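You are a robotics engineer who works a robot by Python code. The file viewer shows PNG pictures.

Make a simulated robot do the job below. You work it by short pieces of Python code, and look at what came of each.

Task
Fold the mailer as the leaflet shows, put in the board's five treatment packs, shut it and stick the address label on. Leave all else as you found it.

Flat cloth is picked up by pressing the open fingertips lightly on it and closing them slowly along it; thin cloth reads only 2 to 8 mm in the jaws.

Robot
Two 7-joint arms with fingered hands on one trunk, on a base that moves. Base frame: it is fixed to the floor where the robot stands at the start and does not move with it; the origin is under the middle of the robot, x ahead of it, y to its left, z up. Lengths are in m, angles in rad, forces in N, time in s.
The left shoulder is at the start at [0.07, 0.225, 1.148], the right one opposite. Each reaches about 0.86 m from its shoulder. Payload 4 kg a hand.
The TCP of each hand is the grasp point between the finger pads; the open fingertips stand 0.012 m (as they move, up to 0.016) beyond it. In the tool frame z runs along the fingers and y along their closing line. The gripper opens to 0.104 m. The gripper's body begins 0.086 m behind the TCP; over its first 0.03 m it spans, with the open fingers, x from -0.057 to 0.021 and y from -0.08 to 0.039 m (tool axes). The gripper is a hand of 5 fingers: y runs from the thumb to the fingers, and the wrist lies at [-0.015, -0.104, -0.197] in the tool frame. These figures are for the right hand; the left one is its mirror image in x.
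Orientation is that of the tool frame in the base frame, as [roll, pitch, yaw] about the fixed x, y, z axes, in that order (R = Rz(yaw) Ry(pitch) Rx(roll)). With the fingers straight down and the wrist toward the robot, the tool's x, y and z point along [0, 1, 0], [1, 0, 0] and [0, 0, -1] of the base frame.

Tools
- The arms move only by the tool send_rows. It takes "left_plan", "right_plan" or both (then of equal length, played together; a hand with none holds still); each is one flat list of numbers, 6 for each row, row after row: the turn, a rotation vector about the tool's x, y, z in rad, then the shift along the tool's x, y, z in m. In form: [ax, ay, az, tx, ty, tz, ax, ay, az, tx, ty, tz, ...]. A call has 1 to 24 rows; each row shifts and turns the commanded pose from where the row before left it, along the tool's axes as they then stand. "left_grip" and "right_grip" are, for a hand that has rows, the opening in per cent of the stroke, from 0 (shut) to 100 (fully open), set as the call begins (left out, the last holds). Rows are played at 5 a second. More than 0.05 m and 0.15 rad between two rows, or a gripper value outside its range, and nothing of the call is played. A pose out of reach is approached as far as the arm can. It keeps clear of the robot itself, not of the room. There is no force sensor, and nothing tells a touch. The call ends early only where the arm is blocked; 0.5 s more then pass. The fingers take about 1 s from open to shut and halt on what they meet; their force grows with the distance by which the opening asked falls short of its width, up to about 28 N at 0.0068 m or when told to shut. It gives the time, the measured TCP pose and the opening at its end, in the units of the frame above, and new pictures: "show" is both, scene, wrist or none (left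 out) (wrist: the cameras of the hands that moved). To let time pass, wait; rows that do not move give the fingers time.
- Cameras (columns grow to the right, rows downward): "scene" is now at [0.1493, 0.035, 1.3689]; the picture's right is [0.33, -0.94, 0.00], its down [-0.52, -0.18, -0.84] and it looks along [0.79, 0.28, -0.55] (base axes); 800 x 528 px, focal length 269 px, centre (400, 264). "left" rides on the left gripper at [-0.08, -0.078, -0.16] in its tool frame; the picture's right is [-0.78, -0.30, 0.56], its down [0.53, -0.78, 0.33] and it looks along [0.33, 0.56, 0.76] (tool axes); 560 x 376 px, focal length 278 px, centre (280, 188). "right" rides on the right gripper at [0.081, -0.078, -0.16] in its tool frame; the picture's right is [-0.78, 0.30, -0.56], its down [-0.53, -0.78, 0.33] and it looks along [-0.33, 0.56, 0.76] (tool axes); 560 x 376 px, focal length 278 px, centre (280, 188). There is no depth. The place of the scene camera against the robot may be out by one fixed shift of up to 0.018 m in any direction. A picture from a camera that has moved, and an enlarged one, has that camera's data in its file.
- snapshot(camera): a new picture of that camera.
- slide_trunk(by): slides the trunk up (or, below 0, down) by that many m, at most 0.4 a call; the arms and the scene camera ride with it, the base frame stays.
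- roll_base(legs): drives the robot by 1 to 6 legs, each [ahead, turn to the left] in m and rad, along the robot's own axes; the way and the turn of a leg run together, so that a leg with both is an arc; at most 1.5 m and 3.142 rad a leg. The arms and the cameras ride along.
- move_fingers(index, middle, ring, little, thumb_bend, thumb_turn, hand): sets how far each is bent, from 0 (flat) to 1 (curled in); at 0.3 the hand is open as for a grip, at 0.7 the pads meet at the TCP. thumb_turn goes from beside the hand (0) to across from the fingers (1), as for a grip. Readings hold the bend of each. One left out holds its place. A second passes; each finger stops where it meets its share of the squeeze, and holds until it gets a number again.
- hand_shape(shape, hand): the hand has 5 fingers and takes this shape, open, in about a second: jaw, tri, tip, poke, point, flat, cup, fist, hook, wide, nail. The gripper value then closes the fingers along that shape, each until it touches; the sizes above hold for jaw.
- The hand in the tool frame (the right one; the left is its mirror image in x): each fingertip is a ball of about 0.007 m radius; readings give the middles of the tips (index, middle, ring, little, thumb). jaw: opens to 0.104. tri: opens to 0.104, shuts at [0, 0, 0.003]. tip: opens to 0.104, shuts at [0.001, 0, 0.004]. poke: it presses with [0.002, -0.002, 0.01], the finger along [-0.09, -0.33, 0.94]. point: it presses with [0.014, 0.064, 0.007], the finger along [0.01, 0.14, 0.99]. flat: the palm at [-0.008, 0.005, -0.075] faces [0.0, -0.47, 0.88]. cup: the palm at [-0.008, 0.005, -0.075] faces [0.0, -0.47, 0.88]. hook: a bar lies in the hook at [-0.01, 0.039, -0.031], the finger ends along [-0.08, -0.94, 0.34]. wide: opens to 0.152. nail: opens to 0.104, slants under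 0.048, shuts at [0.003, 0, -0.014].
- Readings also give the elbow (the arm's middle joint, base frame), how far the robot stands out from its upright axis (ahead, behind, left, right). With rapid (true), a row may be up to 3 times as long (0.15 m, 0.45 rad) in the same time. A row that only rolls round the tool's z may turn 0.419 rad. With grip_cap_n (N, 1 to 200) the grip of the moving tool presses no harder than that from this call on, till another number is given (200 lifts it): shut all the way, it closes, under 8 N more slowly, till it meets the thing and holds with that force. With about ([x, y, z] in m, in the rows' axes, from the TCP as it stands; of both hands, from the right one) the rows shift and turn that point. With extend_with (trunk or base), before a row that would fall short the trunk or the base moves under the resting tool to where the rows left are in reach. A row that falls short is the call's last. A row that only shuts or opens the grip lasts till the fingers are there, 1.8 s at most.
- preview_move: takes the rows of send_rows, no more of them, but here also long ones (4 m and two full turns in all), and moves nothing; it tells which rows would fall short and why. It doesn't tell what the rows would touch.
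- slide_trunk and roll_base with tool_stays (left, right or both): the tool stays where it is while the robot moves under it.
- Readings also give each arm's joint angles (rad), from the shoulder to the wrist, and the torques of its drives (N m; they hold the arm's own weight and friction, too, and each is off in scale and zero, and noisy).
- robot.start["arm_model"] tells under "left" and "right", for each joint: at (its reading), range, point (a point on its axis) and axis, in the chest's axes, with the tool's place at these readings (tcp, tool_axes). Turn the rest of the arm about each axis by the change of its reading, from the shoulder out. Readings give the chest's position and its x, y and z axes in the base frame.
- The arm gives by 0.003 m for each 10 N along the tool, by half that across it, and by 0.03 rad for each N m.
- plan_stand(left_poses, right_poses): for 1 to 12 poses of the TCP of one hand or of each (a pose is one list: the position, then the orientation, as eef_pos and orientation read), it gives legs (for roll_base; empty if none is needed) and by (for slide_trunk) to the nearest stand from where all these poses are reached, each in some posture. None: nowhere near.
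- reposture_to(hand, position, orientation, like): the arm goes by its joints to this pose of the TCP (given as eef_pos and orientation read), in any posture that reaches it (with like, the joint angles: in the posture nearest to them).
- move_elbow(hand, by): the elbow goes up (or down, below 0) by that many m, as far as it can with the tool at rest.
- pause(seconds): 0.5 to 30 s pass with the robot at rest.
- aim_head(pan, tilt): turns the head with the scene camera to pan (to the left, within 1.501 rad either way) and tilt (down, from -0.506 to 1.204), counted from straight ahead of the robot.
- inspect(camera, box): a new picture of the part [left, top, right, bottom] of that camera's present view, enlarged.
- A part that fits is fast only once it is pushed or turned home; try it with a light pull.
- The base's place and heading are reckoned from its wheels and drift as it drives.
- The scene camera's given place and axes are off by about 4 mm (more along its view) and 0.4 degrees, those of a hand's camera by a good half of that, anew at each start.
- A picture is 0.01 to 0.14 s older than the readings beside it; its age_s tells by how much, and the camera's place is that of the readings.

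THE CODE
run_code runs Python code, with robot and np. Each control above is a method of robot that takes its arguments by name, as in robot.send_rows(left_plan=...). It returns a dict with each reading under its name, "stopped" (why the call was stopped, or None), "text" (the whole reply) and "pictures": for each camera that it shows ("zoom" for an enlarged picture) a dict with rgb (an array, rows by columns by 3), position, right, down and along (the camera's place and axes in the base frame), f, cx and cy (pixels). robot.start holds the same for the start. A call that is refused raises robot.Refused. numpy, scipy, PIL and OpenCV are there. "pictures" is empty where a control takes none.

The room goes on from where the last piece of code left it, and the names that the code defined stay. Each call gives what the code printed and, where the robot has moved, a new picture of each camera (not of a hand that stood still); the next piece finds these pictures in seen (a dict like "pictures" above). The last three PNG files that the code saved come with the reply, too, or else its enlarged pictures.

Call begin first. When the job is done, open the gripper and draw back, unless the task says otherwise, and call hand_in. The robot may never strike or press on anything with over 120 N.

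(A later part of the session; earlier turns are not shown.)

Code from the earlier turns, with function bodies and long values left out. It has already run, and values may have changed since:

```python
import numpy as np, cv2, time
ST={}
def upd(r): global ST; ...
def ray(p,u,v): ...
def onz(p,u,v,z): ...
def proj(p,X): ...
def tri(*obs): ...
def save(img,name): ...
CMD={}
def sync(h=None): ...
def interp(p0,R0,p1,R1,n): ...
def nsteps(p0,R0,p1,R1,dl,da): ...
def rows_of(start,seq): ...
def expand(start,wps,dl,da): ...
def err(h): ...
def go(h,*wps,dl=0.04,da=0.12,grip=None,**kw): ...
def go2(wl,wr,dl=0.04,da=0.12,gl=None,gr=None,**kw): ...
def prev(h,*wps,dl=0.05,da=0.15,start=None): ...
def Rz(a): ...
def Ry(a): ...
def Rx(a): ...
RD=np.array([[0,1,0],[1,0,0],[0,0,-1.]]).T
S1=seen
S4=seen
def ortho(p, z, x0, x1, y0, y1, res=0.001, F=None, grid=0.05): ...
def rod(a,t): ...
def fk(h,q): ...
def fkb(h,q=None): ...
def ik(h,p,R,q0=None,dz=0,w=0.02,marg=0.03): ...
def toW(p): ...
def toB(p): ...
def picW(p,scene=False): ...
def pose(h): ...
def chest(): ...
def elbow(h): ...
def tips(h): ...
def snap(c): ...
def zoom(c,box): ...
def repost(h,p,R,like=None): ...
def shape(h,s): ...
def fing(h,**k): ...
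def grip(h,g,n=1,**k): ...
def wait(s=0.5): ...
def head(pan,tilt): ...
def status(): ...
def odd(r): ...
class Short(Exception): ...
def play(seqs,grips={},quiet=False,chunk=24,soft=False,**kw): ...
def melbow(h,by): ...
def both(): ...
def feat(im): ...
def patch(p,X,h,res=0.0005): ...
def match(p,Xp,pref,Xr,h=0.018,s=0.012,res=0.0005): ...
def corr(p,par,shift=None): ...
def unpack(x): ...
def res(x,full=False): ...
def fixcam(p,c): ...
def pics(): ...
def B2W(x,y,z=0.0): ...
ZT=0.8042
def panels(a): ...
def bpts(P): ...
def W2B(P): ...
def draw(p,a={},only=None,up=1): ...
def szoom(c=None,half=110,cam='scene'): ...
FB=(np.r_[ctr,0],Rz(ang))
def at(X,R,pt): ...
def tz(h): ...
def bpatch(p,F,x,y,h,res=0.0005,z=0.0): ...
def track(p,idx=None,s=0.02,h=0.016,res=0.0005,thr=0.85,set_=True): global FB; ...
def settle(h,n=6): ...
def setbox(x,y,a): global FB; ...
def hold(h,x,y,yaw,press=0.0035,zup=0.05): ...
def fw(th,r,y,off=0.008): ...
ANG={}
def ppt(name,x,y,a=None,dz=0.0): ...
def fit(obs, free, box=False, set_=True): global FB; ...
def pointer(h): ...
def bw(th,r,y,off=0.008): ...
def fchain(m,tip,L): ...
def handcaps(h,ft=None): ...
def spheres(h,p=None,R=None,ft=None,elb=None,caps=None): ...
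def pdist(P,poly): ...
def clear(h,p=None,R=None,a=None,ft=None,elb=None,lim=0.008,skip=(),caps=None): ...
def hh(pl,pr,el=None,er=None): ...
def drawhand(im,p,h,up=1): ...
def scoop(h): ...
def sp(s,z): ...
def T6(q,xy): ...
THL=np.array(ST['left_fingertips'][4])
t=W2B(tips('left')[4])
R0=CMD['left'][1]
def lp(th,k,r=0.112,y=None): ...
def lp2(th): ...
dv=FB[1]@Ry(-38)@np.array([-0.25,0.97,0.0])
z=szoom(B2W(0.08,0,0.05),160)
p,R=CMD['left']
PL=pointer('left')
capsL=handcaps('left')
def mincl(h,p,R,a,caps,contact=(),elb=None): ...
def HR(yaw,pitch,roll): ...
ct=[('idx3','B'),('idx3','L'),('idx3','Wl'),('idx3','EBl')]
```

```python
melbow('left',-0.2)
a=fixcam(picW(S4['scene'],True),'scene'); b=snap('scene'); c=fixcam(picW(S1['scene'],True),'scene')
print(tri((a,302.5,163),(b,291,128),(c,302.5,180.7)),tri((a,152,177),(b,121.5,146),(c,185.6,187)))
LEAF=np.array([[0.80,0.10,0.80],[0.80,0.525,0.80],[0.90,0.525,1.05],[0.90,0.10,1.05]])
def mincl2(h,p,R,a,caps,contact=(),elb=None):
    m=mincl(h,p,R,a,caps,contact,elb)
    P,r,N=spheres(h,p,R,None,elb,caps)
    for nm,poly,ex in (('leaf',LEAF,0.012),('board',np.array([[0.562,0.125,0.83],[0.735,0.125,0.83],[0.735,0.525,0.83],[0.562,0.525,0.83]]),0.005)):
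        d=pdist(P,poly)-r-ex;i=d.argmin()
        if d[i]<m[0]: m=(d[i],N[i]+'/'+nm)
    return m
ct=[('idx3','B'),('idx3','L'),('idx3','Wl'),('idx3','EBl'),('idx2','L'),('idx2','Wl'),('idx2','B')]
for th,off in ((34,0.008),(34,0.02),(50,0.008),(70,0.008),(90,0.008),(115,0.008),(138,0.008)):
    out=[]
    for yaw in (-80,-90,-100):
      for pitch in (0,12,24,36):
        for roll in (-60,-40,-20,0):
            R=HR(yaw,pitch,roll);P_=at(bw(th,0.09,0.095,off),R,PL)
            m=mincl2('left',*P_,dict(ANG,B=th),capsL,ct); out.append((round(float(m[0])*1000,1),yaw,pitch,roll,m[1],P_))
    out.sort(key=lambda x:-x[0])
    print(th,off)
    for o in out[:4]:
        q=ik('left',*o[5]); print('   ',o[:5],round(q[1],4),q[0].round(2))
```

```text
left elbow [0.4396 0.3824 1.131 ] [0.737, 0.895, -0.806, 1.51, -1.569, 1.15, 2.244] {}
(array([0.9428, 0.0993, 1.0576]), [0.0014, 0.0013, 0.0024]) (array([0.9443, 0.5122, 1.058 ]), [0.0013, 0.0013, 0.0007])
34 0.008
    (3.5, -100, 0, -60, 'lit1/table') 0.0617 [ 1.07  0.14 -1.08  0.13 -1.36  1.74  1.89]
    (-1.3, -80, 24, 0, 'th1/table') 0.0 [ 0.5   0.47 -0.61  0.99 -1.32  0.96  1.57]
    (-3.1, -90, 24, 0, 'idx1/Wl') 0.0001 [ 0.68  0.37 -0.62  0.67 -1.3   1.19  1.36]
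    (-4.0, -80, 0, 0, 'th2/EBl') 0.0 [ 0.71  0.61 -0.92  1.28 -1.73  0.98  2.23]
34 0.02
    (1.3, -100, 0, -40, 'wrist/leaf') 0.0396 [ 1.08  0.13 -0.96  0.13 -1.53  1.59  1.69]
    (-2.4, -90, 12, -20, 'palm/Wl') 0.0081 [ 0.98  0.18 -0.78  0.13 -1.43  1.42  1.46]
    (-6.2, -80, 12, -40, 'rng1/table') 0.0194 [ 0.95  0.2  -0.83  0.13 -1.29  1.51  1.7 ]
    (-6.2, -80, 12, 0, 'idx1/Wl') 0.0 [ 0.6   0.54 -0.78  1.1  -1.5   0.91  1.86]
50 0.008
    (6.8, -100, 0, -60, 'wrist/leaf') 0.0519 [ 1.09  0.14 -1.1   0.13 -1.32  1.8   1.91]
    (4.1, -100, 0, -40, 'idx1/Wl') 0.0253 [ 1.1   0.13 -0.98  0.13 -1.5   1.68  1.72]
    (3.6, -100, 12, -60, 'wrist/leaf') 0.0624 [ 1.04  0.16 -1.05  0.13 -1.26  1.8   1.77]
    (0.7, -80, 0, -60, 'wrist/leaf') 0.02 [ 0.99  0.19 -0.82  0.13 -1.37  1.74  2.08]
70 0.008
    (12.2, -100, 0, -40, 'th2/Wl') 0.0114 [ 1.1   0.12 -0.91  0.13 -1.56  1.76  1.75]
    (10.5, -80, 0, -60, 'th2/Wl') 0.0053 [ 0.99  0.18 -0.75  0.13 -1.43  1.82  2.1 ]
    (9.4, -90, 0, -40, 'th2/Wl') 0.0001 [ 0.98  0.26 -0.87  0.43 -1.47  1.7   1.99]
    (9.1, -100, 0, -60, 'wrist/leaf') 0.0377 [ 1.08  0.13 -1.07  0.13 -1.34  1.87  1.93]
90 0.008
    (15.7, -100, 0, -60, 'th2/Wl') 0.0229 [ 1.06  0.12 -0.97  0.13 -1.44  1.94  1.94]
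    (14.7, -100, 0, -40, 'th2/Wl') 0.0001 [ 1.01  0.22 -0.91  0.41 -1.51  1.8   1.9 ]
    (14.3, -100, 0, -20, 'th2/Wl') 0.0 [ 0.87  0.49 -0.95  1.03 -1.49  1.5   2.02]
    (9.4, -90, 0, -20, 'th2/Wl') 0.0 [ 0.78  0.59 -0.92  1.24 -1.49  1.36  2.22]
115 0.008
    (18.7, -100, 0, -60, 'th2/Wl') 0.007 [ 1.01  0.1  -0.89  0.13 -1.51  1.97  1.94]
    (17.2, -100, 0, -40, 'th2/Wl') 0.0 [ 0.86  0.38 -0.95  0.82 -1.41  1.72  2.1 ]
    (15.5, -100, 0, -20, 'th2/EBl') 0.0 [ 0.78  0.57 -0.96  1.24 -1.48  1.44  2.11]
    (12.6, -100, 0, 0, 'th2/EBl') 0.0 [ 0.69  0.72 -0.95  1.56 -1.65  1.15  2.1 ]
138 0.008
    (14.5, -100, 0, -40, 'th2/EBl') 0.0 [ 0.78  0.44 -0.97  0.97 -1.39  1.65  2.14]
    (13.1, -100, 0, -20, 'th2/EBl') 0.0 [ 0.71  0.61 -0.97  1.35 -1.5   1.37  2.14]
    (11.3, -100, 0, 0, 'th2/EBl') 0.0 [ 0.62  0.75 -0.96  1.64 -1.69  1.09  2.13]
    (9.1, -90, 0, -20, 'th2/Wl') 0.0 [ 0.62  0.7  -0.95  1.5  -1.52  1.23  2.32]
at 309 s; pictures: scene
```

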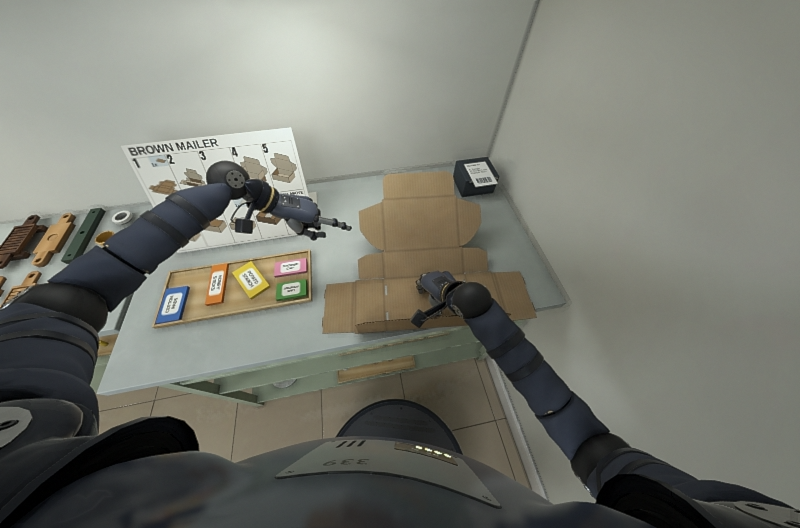

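```python
LEAF=np.array([[0.80,0.10,0.80],[0.80,0.515,0.80],[0.943,0.515,1.058],[0.943,0.10,1.058]])
KT=[30,50,70,90,115,145]
def ppose(th,y=0.095,r=None):
    yaw=np.interp(th,KT,[-86,-90,-93,-97,-100,-100]);pit=np.interp(th,KT,[19,17,8,2,0,0]);rol=np.interp(th,KT,[-6,-20,-30,-28,-25,-20])
    r=np.interp(th,KT,[0.098,0.092,0.088,0.085,0.085,0.085]) if r is None else r
    return at(bw(th,r,y),HR(yaw,pit,rol),PL)
def eff(P_,th0):
    for th in np.arange(th0-8,th0+30,1.0):
        m=mincl2('left',*P_,dict(ANG,B=th),capsL)
        if m[0]>-0.0005 and th>=th0-1: return th,m[1]
    return None,m
for th in (33,40,50,60,70,80,90,100,115,130,140):
    P_=ppose(th); q=ik('left',*P_,dz=-0.04)
    print(th,eff(P_,th),mincl2('left',*P_,{},capsL,[(n,pn) for n in set(c[0] for c in capsL) for pn in panels({})[0]],elb=q[3][3]),round(q[1],4),q[0].round(2),clear('right',a=dict(ANG,B=th),skip=('base','table')))
for y in (0.2,0.17,0.14,0.12,0.10): print(y,mincl2('left',*ppose(33,y),ANG,capsL))
```

```text
33 (np.float64(42.0), 'idx1/Wl') (np.float64(0.011006762075213958), 'th1/table') 0.0 [ 0.73  0.46 -0.71  0.86 -1.35  1.23  1.69] {}
40 (np.float64(46.0), 'idx1/Wl') (np.float64(0.022358219895589344), 'th1/table') 0.0 [ 0.78  0.43 -0.73  0.79 -1.34  1.33  1.72] {}
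50 (np.float64(53.0), 'th1/EBl') (np.float64(0.03158729902364089), 'rng1/table') 0.0001 [ 0.84  0.39 -0.75  0.68 -1.34  1.47  1.75] {}
60 (np.float64(66.0), 'th1/EBl') (np.float64(0.043290705687242366), 'rng1/table') 0.0001 [ 0.88  0.4  -0.8   0.72 -1.36  1.54  1.86] {}
70 (np.float64(69.0), 'idx3/L') (np.float64(0.05245666167858188), 'rng1/table') 0.0 [ 0.91  0.4  -0.85  0.75 -1.38  1.62  1.97] {}
80 (np.float64(79.0), 'idx3/L') (np.float64(0.06142480844038068), 'rng1/table') 0.0 [ 0.9   0.45 -0.88  0.89 -1.39  1.6   2.05] {}
90 (np.float64(89.0), 'idx3/L') (np.float64(0.06780539793759545), 'rng1/table') 0.0 [ 0.89  0.48 -0.92  1.01 -1.41  1.6   2.12] {}
100 (np.float64(100.0), 'idx3/L') (np.float64(0.06994036742913225), 'rng1/table') 0.0 [ 0.87  0.52 -0.93  1.11 -1.41  1.57  2.15] {'mid1/B': 2, 'mid2/B': 3, 'rng1/B': 2, 'rng2/B': 3, 'rng1/L': 8}
115 (np.float64(115.0), 'idx3/L') (np.float64(0.06832338839934272), 'rng1/table') 0.0 [ 0.84  0.56 -0.95  1.23 -1.43  1.54  2.19] {'idx1/B': 1, 'idx2/B': 4, 'mid1/B': -8, 'mid2/B': -7, 'mid3/B': 7, 'rng1/B': -7, 'rng2/B': -7, 'rng3/B': 3, 'lit1/B': -7, 'lit2/B': -3, 'lit3/B': 2, 'idx1/L': -2, 'mid1/L': -8, 'rng1/L': -6, 'lit1/L': -9, 'lit2/L': 3, 'palm/L': -15}
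130 (np.float64(130.0), 'idx3/L') (np.float64(0.05991816680096496), 'rng1/table') 0.0 [ 0.79  0.62 -0.96  1.35 -1.45  1.47  2.21] {'idx1/B': -6, 'idx2/B': -7, 'idx3/B': 6, 'mid1/B': 4, 'mid2/B': -7, 'mid3/B': 0, 'rng1/B': 6, 'rng2/B': -6, 'rng3/B': -5, 'lit1/B': 4, 'lit2/B': -4, 'lit3/B': -6, 'idx1/L': 1, 'lit1/L': 8, 'palm/L': -8, 'then/L': -18, 'cuff/L': -30, 'wris/L': 4, 'cuff/T': -31, 'wris/T': -37, 'cam/T': 4, 'cama/T': -3}
140 (np.float64(140.0), 'idx3/L') (np.float64(0.051601031413979766), 'rng1/table') 0.0 [ 0.75  0.64 -0.96  1.41 -1.47  1.42  2.21] {'idx1/B': 4, 'idx2/B': -7, 'idx3/B': -1, 'mid2/B': -7, 'mid3/B': -6, 'rng2/B': -4, 'rng3/B': -6, 'lit2/B': 4, 'lit3/B': -5, 'then/L': -18, 'cuff/L': 6, 'cam/T': -2}
0.2 (np.float64(0.0003721213444125857), 'thenar/board')
0.17 (np.float64(0.011006762075213958), 'th1/table')
0.14 (np.float64(-0.00431082073892357), 'idx2/Wl')
0.12 (np.float64(-0.0078044083309000735), 'idx2/Wl')
0.1 (np.float64(-0.007804408330900039), 'idx2/Wl')
at 309 s; pictures: none, as the robot has not moved
```

```python
out=[]
for x in (0.165,0.18,0.195,0.21):
  for zz in (0.035,0.042,0.05):
    for pit in (10,16,22):
      for rol in (-20,-6):
        R=HR(-86,pit,rol)
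        ms=[mincl2('left',*at(B2W(x,y,zz),R,PL),ANG,capsL) for y in (0.115,0.14,0.17)]
        m=min(ms); out.append((round(float(m[0])*1000,1),x,zz,pit,rol,m[1]))
out.sort(key=lambda x:-x[0]); print(*out[:8],sep='\n')
```

```text
(11.3, 0.195, 0.035, 10, -20, 'idx1/Wl')
(11.2, 0.21, 0.035, 10, -6, 'idx1/Wl')
(10.9, 0.21, 0.042, 16, -6, 'th1/table')
(10.6, 0.195, 0.042, 16, -20, 'idx1/Wl')
(10.2, 0.21, 0.042, 10, -20, 'wrist/leaf')
(9.4, 0.21, 0.05, 22, -6, 'idx1/Wl')
(7.2, 0.21, 0.05, 10, -20, 'idx1/Wl')
(6.8, 0.21, 0.035, 10, -20, 'wrist/leaf')
at 309 s; pictures: none, as the robot has not moved
```

```python
src=r'''
def chk(h,*wps,a=None,contact=(),caps=None,useik=True):
    seq=expand(CMD[h],wps,0.012,0.1);caps=caps or handcaps(h);worst=(9,'',None);q=ST[h+'_joint angles'];ike=0;emin=9;ez=9
    for i,(p,R) in enumerate(seq):
        e=None
        if useik:
            if i%3==0 or i==len(seq)-1:
                q,e1,e2,pts=ik(h,p,R,q);ike=max(ike,e1);el=pts[3];emin=min(emin,el[1]);ez=min(ez,el[2])
            e=el
        m=mincl2(h,p,R,ANG if a is None else a,caps,contact,e)
        if m[0]<worst[0]: worst=(m[0],m[1],i)
    print('chk',h,'min clear %.1f mm'%(worst[0]*1000),worst[1],'step',worst[2],'/',len(seq),'ik %.3f'%ike,'elb y %.2f z %.2f'%(emin,ez),'q',np.round(q,2))
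    return worst[0]
'''
open('h11.py','w').write(src); exec(src)
r=upd(robot.slide_trunk(by=-0.035,tool_stays='both')); wait(); sync('left')
print(tz('right'),err('right'))
RE=HR(-86,14,-15)
path=[at(B2W(0.195,0.21,0.085),RE,PL),at(B2W(0.195,0.185,0.042),RE,PL),at(B2W(0.195,0.11,0.04),RE,PL)]
if chk('left',*path)>0.003:
    go('left',*path,dl=0.015)
z=szoom(B2W(0.08,0.05,0.05),160); track(z,idx=[0,1,2,14,15,16,17,18,19],thr=0.8); save(draw(z,ANG,up=1.5),'a.png')
```

```text
[ 0.5  1.   4.  17.   1.2] (array([0.0012, 0.0006, 0.0068]), array([ 0.0013, -0.0055, -0.0017]))
chk left min clear 7.2 mm idx1/Wl step 20 / 21 ik 0.002 elb y 0.16 z 1.08 q [ 1.04  0.22 -0.79  0.12 -1.35  1.41  1.45]
NOTE {'left hand out of reach, approached as far as the arm can': 'row 10 (row 10: the arm is stretched; short by 0.008 m and 0.0 rad)'}
left wanted [ 0.7113 -0.0093  0.7943] is [0.7208 0.0732 0.8148] elbow [0.5092 0.2116 1.0975] [1.031, 0.379, -0.791, 0.19, -1.325, 1.538, 1.429]
Traceback (most recent call last):
  File "code67", line 21, in <module>
    go('left',*path,dl=0.015)
    ~~^^^^^^^^^^^^^^^^^^^^^^^
Short
at 313 s; pictures: scene, left
```

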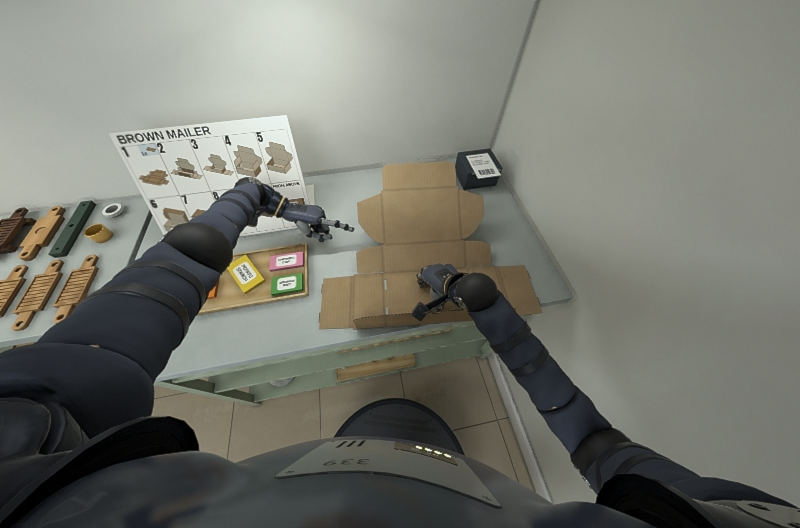

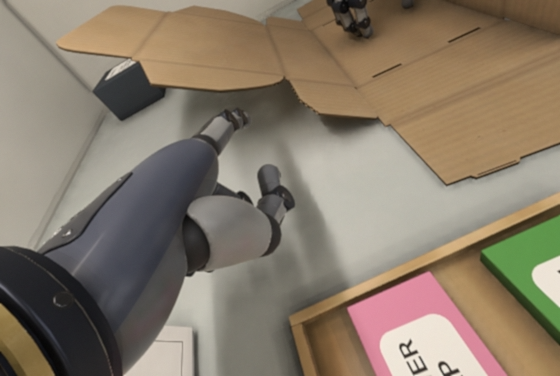

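```python
print(ST['right_joint angles'],ik('right',*CMD['right'],dz=-0.05)[:2])
go('left',(CMD['left'][0]+[-0.012,0,0.003],None))
r=upd(robot.slide_trunk(by=-0.05,tool_stays='both')); wait(); sync('left'); print(odd(r))
print(tz('right'),err('right'),ST['right_joint angles'],ST['left_joint angles'],elbow('right'))
path=[at(B2W(0.195,0.185,0.042),RE,PL),at(B2W(0.195,0.11,0.04),RE,PL)]
if chk('left',*path)>0.003:
    go('left',*path,dl=0.012)
z=szoom(B2W(0.08,0.05,0.05),170); track(z,idx=[0,1,2,14,15,16,17,18,19],thr=0.8); save(draw(z,ANG,up=1.5),'a.png')
```

```text
[0.175, 0.326, -0.656, 1.953, 0.236, -1.237, 0.23] (array([ 0.2298,  0.3191, -0.6369,  2.0474,  0.2735, -1.3848,  0.2451]), np.float64(3.230726996178827e-06))
left at [0.7072 0.0749 0.8174] err mm [-1.6  1.7 -0.4] rot [ 0.002 -0.     0.   ] w 0.0504 elb [0.49 0.26 1.08]
{}
[-0.4  0.2  3.  16.   0.3] (array([0.0009, 0.0007, 0.0059]), array([ 0.002 , -0.0043, -0.0017])) [0.234, 0.319, -0.634, 2.061, 0.274, -1.396, 0.248] [0.887, 0.59, -0.735, 0.763, -1.302, 1.503, 1.765] [ 0.139  -0.3538  0.8904]
chk left min clear 7.2 mm idx1/Wl step 9 / 10 ik 0.000 elb y 0.22 z 1.03 q [ 0.95  0.4  -0.78  0.61 -1.36  1.41  1.75]
left at [ 0.7118 -0.0106  0.7937] err mm [ 0.5 -1.4 -0.6] rot [ 0.003  0.004 -0.008] w 0.0504 elb [0.5  0.22 1.03]
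box [ 0.4954 -0.1822 -6.95  ] n 6 inl 6 med 0.36
at 318 s; pictures: scene, right, left, a.png
```

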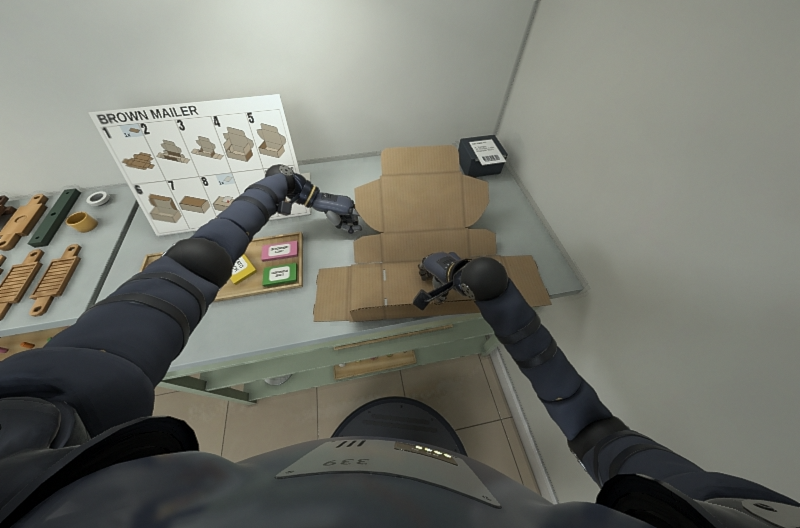

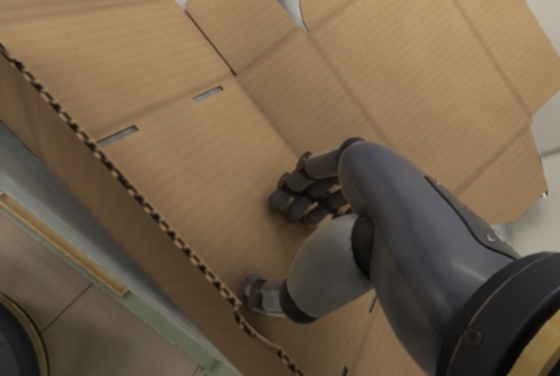

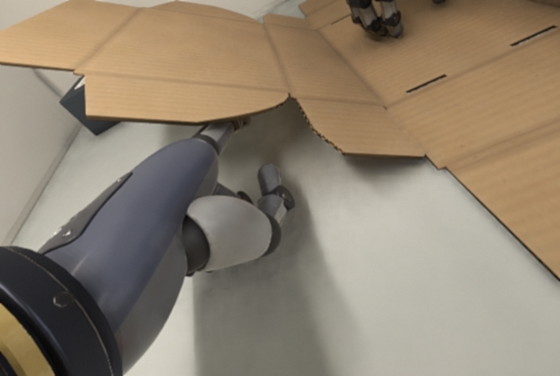

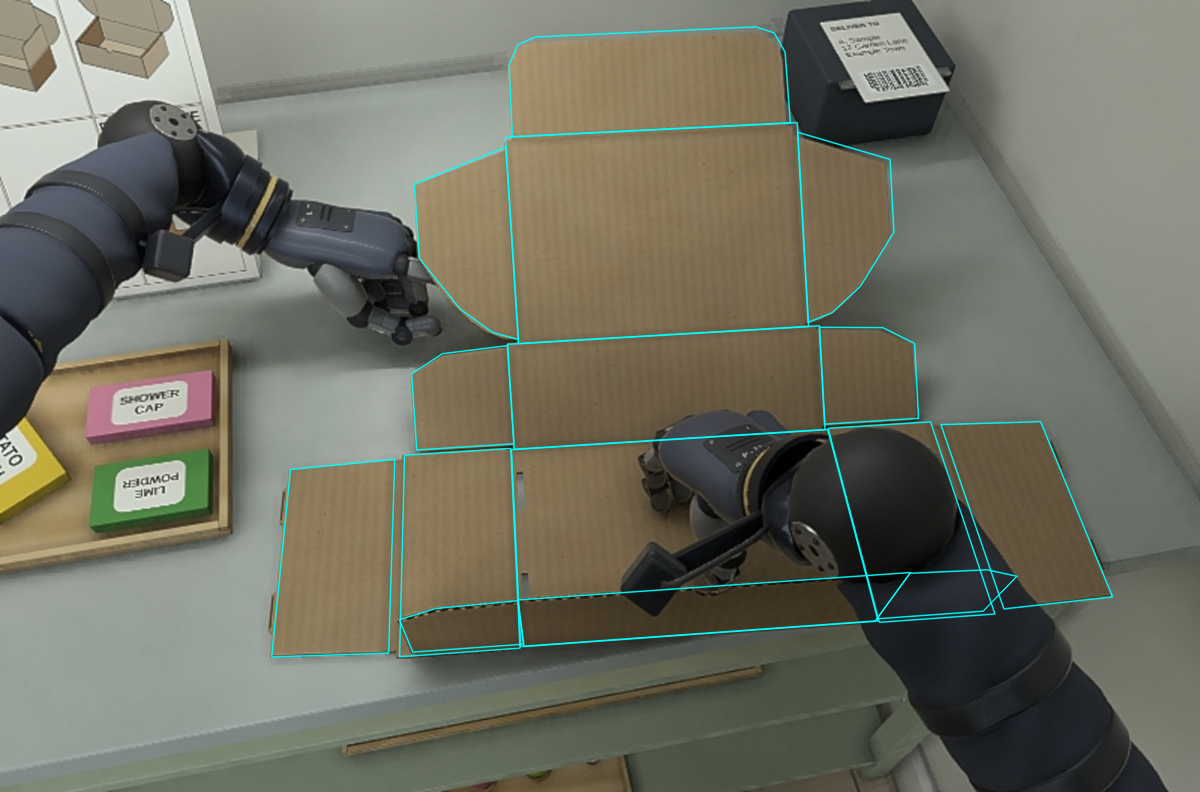

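```python
path=[at(B2W(0.178,0.105,0.055),HR(-87,17,-15),PL)]+[ppose(th,r=0.10) for th in (48,55,62)]
go('left',*path,dl=0.01)
z=szoom(B2W(0.08,0.05,0.08),170); save(draw(z,dict(ANG,B=62),up=1.5),'a.png')
go('left',*[ppose(th,r=0.098,y=0.09) for th in (68,74,80,86,92)],dl=0.011)
z=szoom(B2W(0.08,0.05,0.1),190); track(z,idx=[0,1,2,14,15,16,17,18,19],thr=0.8); ANG['B']=92; save(draw(z,ANG,up=1.5),'b.png')
print(ST['left_fingertips'][0],W2B(tips('left')[0]))
```

```text
left at [ 0.6473 -0.0172  0.8391] err mm [-1.3 -0.7 -1.9] rot [0.008 0.003 0.001] w 0.056 elb [0.49 0.24 1.03]
left at [ 0.6071 -0.0128  0.8692] err mm [-0.8 -2.3 -1. ] rot [0.002 0.001 0.003] w 0.0494 elb [0.49 0.26 1.03]
box [ 0.4953 -0.182  -6.9794] n 6 inl 4 med 0.5
[-0.0193, 0.0946, -0.0243] [0.0732 0.0893 0.0984]
at 323 s; pictures: scene, left, a.png, b.png
```

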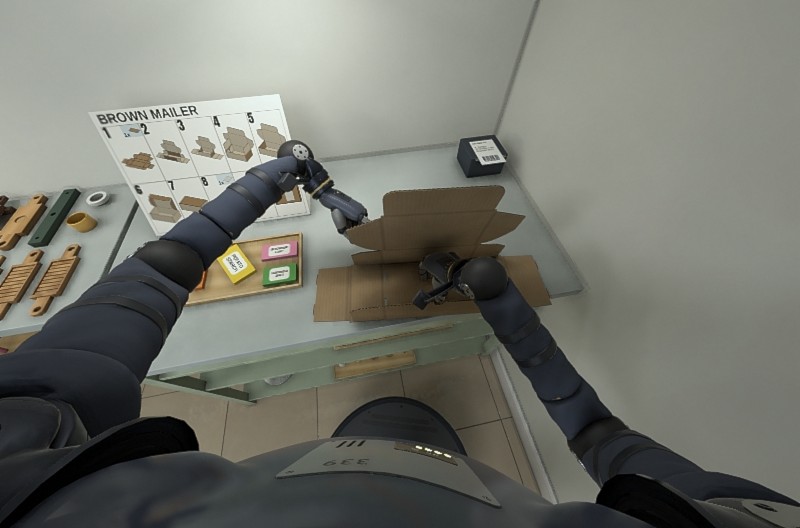

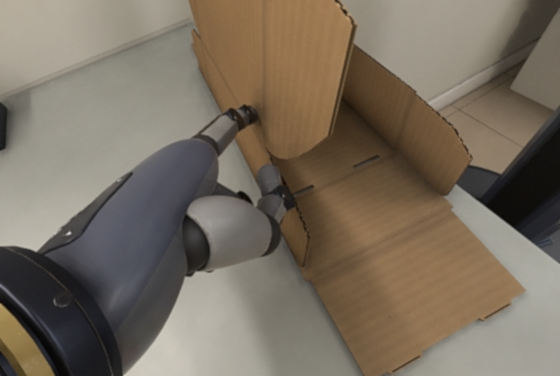

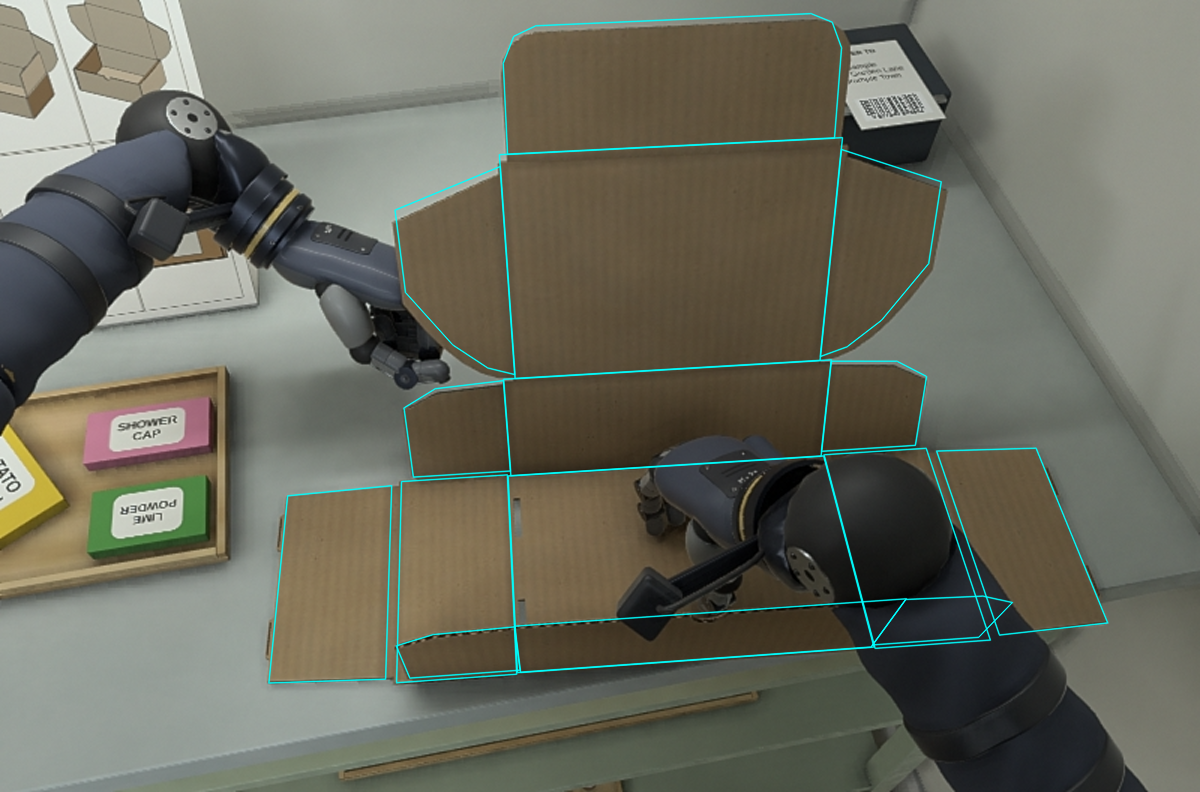

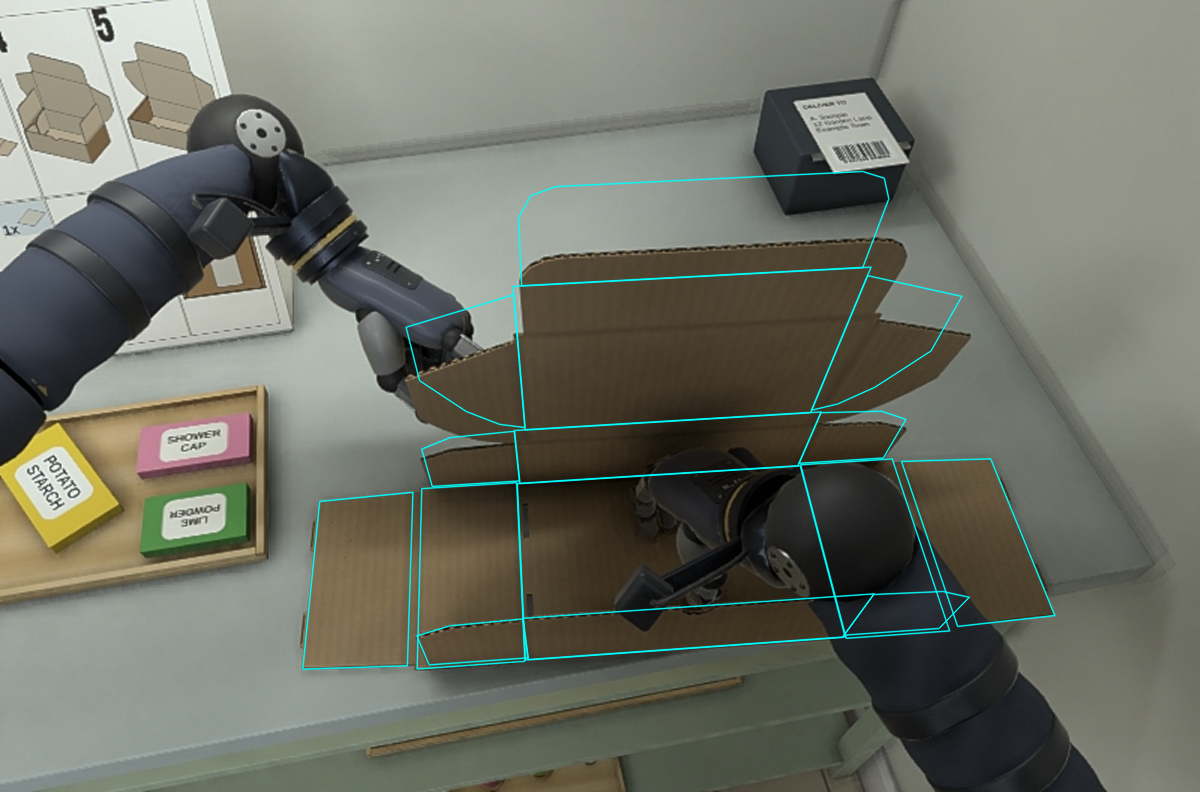

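```python
go('left',*[ppose(th,r=0.098,y=0.09) for th in (86,80,74,68,62,56,50)],dl=0.011)
wait(0.5)
z=szoom(B2W(0.08,0.05,0.1),190); ANG['B']=58; save(draw(z,ANG,up=1.5),'a.png')
JAW95=[[0.0054,0.054,0.003],[-0.0107,0.055,0.004],[-0.028,0.055,0],[-0.0436,0.054,-0.018],[0.0007,-0.055,0.002]]
capsJ=handcaps('right',JAW95)
for yaw in (-10,0,10,20):
  for y in (-0.215,-0.23):
    P_=(B2W(0.0,y,0.011),HR(yaw,0,0)); q=ik('right',*P_)
    print(yaw,y,[mincl2('right',*P_,dict(ANG,B=th),capsJ,[(n,pn) for n in ('idx3','mid3','rng3','th2','th1','idx2','mid2') for pn in ('Ir','Sr')],q[3][3]) for th in (100,)], [clear('right',*P_,a=dict(ANG,B=th),caps=capsJ,skip=('Ir','Sr','table'),lim=0.012) for th in (90,115,138)],q[3][3].round(2),q[3][5].round(2))
```

```text
left at [ 0.6621 -0.0285  0.8169] err mm [-0.4 -0.6 -1.5] rot [ 0.002  0.    -0.001] w 0.0505 elb [0.49 0.25 1.01]
-10 -0.215 [(np.float64(0.002399999999999964), 'mid3/table')] [{}, {}, {}] [ 0.07 -0.4   0.91] [ 0.36 -0.38  1.01]
-10 -0.23 [(np.float64(0.002399999999999964), 'mid3/table')] [{}, {}, {}] [ 0.07 -0.41  0.91] [ 0.36 -0.39  1.01]
0 -0.215 [(np.float64(0.002399999999999964), 'mid3/table')] [{}, {}, {}] [ 0.07 -0.42  0.92] [ 0.36 -0.4   1.01]
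0 -0.23 [(np.float64(0.002399999999999964), 'mid3/table')] [{}, {}, {}] [ 0.06 -0.43  0.93] [ 0.36 -0.41  1.01]
10 -0.215 [(np.float64(0.002399999999999964), 'mid3/table')] [{}, {'idx1/EBr': 6, 'idx2/EBr': 7, 'idx3/EBr': 10}, {'idx2/EBr': 8, 'idx3/EBr': 8}] [ 0.07 -0.44  0.94] [ 0.37 -0.42  1.01]
10 -0.23 [(np.float64(0.002399999999999964), 'mid3/table')] [{}, {}, {}] [ 0.06 -0.45  0.94] [ 0.36 -0.43  1.01]
20 -0.215 [(np.float64(0.002399999999999964), 'mid3/table')] [{}, {'idx1/EBr': -2, 'idx2/EBr': -1, 'idx3/EBr': 5, 'mid2/EBr': 11, 'mid3/EBr': 12}, {'idx1/EBr': 9, 'idx2/EBr': -2, 'idx3/EBr': -1}] [ 0.07 -0.45  0.94] [ 0.37 -0.43  1.01]
20 -0.23 [(np.float64(0.002399999999999964), 'mid3/table')] [{}, {}, {}] [ 0.07 -0.45  0.94] [ 0.37 -0.45  1.01]
at 326 s; pictures: scene, left, a.png
```

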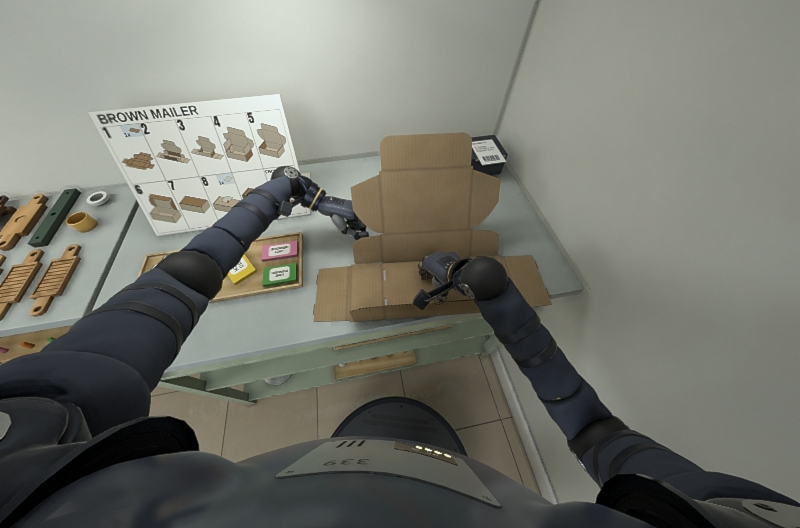

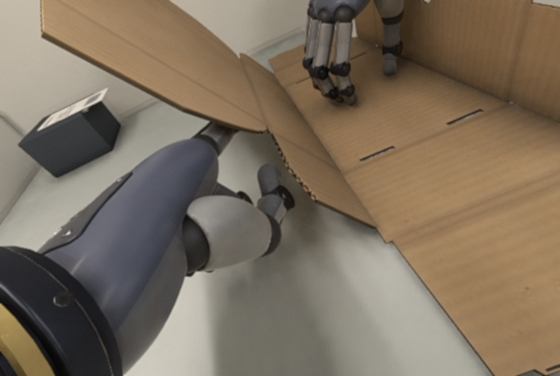

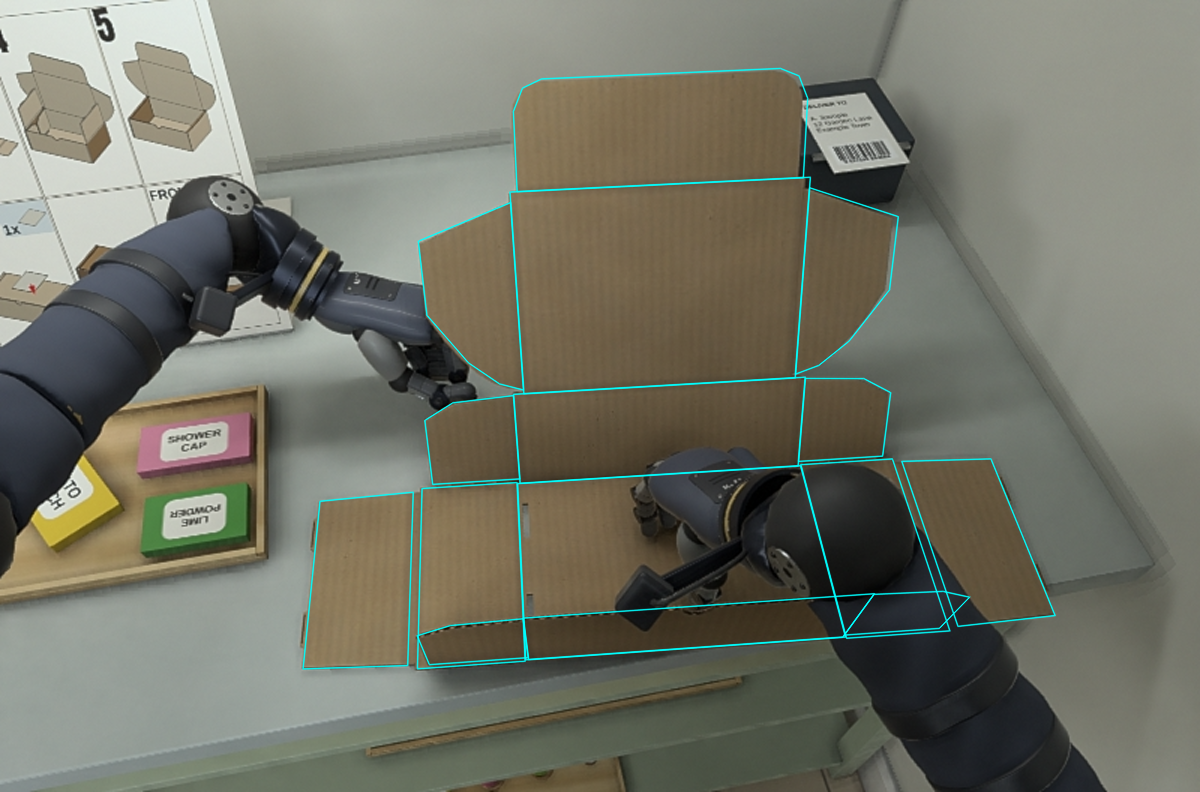

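```python
ANG['B']=57
p,R=CMD['right']; go('right',(p+[0,0,0.03],None),dl=0.015); sync('right')
path=[(B2W(0.005,-0.1,0.04),HR(5,0,0)),(B2W(0.01,-0.222,0.04),HR(-3,0,0))]
chk('right',*path); go('right',*path,dl=0.025)
grip('right',85,n=3); settle('right')
if elbow('right')[1]<-0.44: melbow('right',-0.04)
hold('right',0.011,-0.222,-3,press=0.008,zup=0.02)
print(ST['right_joint torques'])
z=szoom(B2W(0.08,0.05,0.1),190); track(z,idx=[0,1,2,16,17,18,19],thr=0.8)
go('left',*[ppose(th,r=0.10,y=0.085) for th in (56,62,68,74,80,86,92,98,104,110)],dl=0.011)
z=szoom(B2W(0.03,0.0,0.1),220); track(z,idx=[0,1,2,16,17,18,19],thr=0.8); ANG['B']=115; save(draw(z,ANG,up=1.5),'a.png')
print(ST['left_fingertips'][0],W2B(tips('left')[0]))
```

```text
right at [ 0.4923 -0.1847  0.8397] err mm [-1.2  0.6  0.8] rot [ 0.    -0.001  0.   ] w 0.0566 elb [ 0.15 -0.35  0.89]
chk right min clear 17.7 mm th1/F step 0 / 20 ik 0.000 elb y -0.43 z 0.90 q [ 0.15  0.59 -0.18  2.04  0.48 -1.39  0.29]
right at [ 0.4775 -0.4039  0.8448] err mm [-0.8 -0.3  0.6] rot [ 0.001  0.    -0.001] w 0.0566 elb [ 0.08 -0.43  0.93]
right at [ 0.4775 -0.4037  0.8444] err mm [-0.8 -0.1  0.2] rot [ 0.001 -0.001  0.001] w 0.0891 elb [ 0.08 -0.43  0.93]
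right at [ 0.4802 -0.4043  0.8126] err mm [ 0.9 -0.6  5.4] rot [-0.004 -0.014  0.   ] w 0.0877 elb [ 0.08 -0.42  0.92]
tips [-1.9 -0.9  2.5 17.5 -2.5]
[3.49, 5.45, 1.6, 1.94, 0.18, -0.52, -0.03]
box [ 0.4951 -0.1821 -6.8238] n 5 inl 5 med 0.53
left at [ 0.5784 -0.0104  0.8708] err mm [-1.7  1.6 -0.3] rot [ 0.002 -0.     0.004] w 0.0543 elb [0.49 0.28 1.03]
track failed [2]
[-0.0065, 0.0994, -0.0275] [0.0524 0.0815 0.0947]
at 337 s; pictures: scene, right, left, a.png
```

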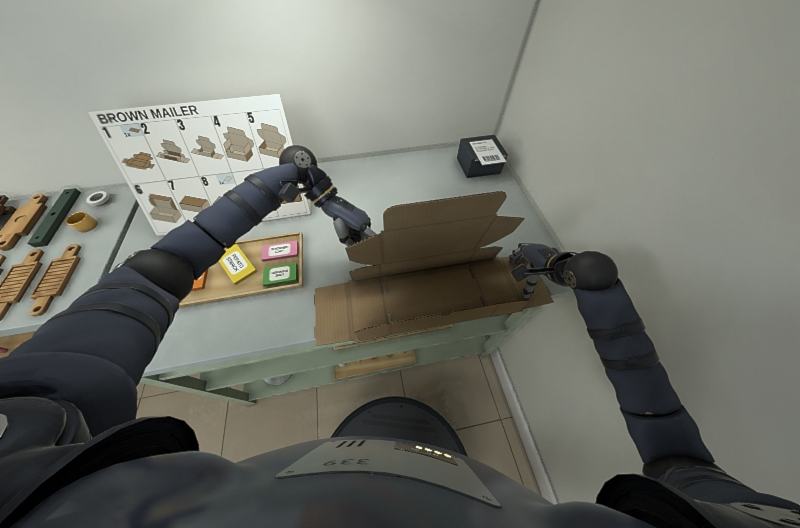

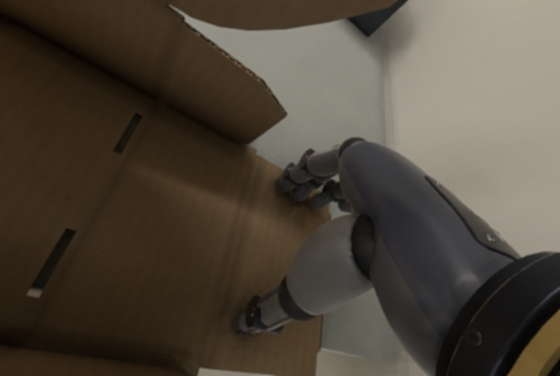

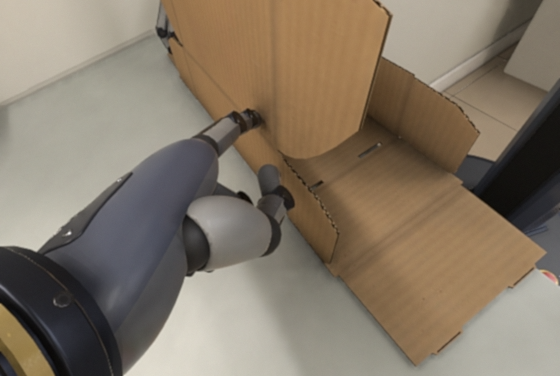

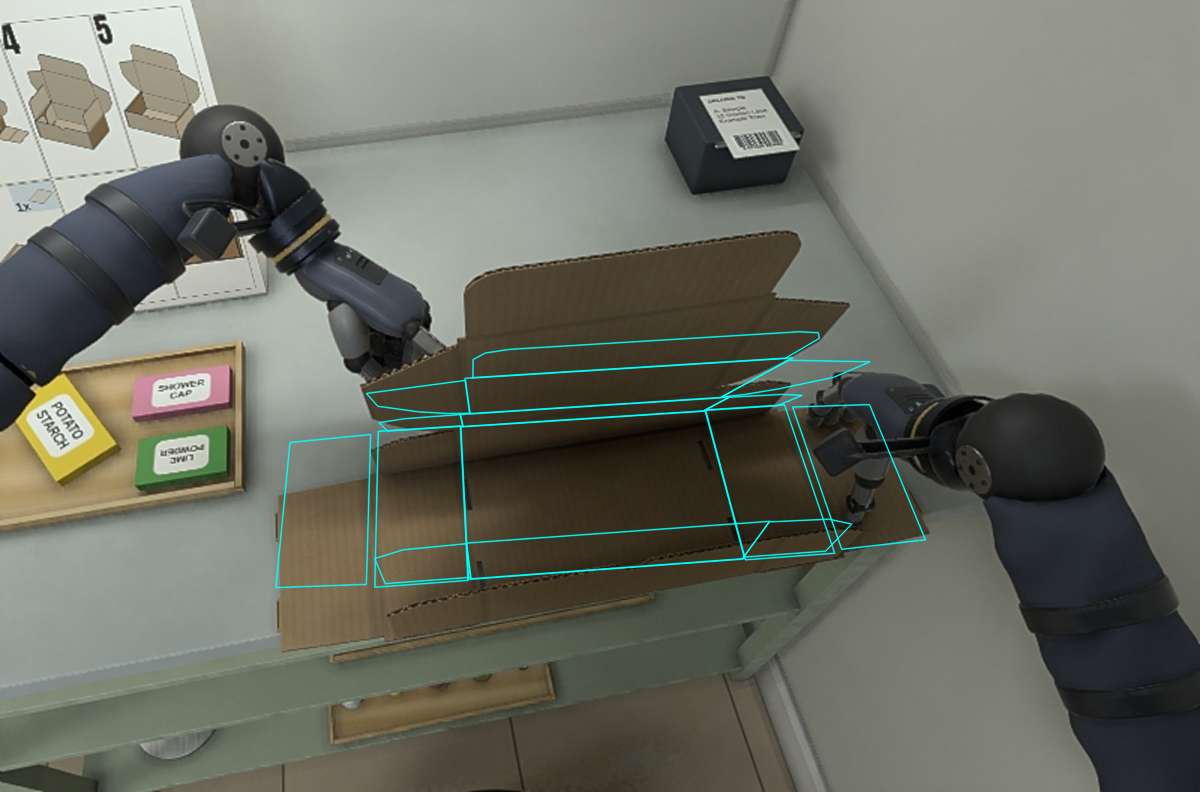

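```python
ANG.update(B=98,L=0,F=88)
u=lambda a,b:(a/1.5,b/1.5)
fit([(z,'Il',70,274,*u(277,496)),(z,'Il',-70,274,*u(282,651)),(z,'Ir',-70,-274,*u(928,531)),(z,'EFl',-134,184,*u(388,614)),(z,'Wl',269,173,*u(361,385)),(z,'Wr',269,-173,*u(849,303)),(z,'EBl',134,184,*u(372,450)),(z,'base',40,-110,*u(706,455)),(z,'base',-40,110,*u(480,575))],['B','L','F'],box=True)
save(draw(z,ANG,up=1.5),'a.png')
print(W2B(tips('left')[0]),W2B(tips('right')))
```

```text
{'B': 100.3, 'L': 2.2, 'F': 88.4} box [ 0.4725 -0.1795] -0.33 res mm [1.2 0.7 1.2 0.6 3.3 3.1 1.7 2.7 3.1]
[0.0839 0.0725 0.0947] [[ 0.0572 -0.2255  0.005 ]
 [ 0.0568 -0.2418  0.0072]
 [ 0.0554 -0.2597  0.0104]
 [ 0.0532 -0.2751  0.0255]
 [-0.0431 -0.2198  0.0053]]
at 337 s; pictures: a.png
```

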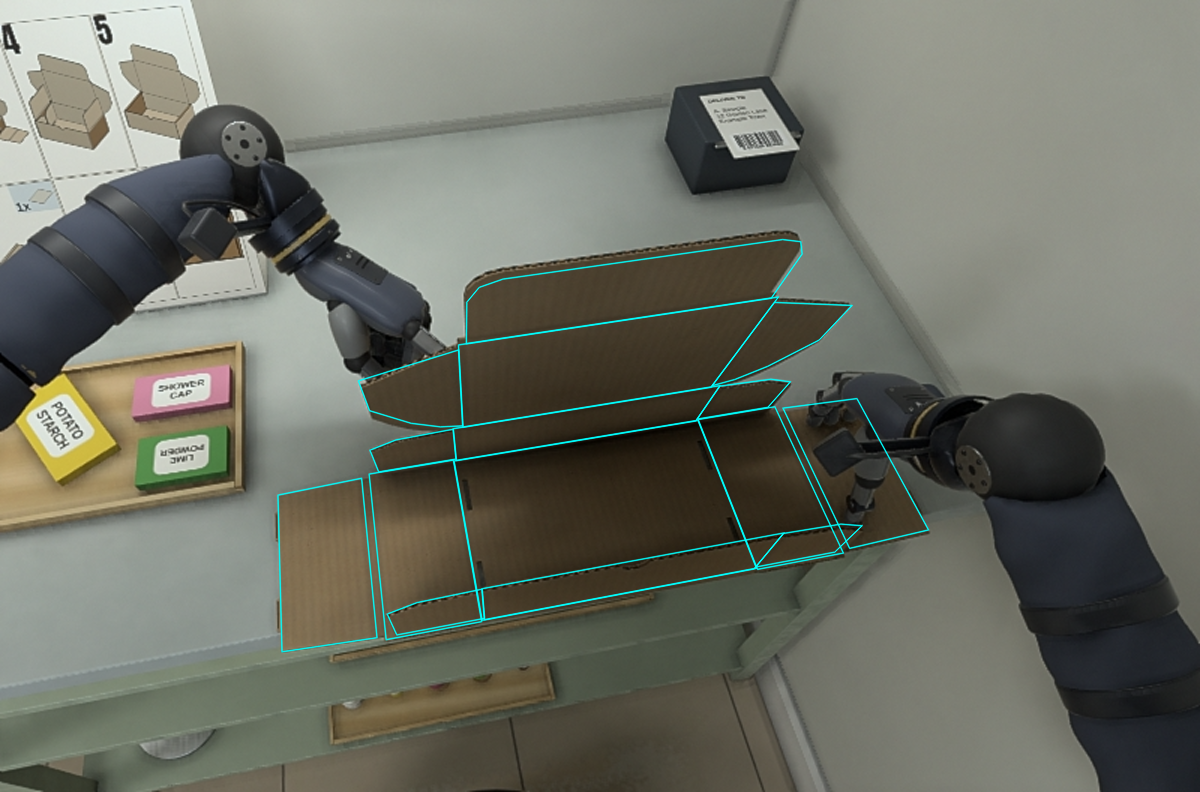

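```python
zl=snap('left'); save(drawhand(draw(zl,ANG,up=2),zl,'left',2),'a.png')
zs=szoom(tips('left')[0]+[0,0.06,0.03],90); save(drawhand(draw(zs,ANG,up=1.5),zs,'left',1.5),'b.png')
zz=zoom('left',[190,80,330,230]); save(zz['rgb'],'c.png')
```

```text
at 337 s; pictures: a.png, b.png, c.png
```

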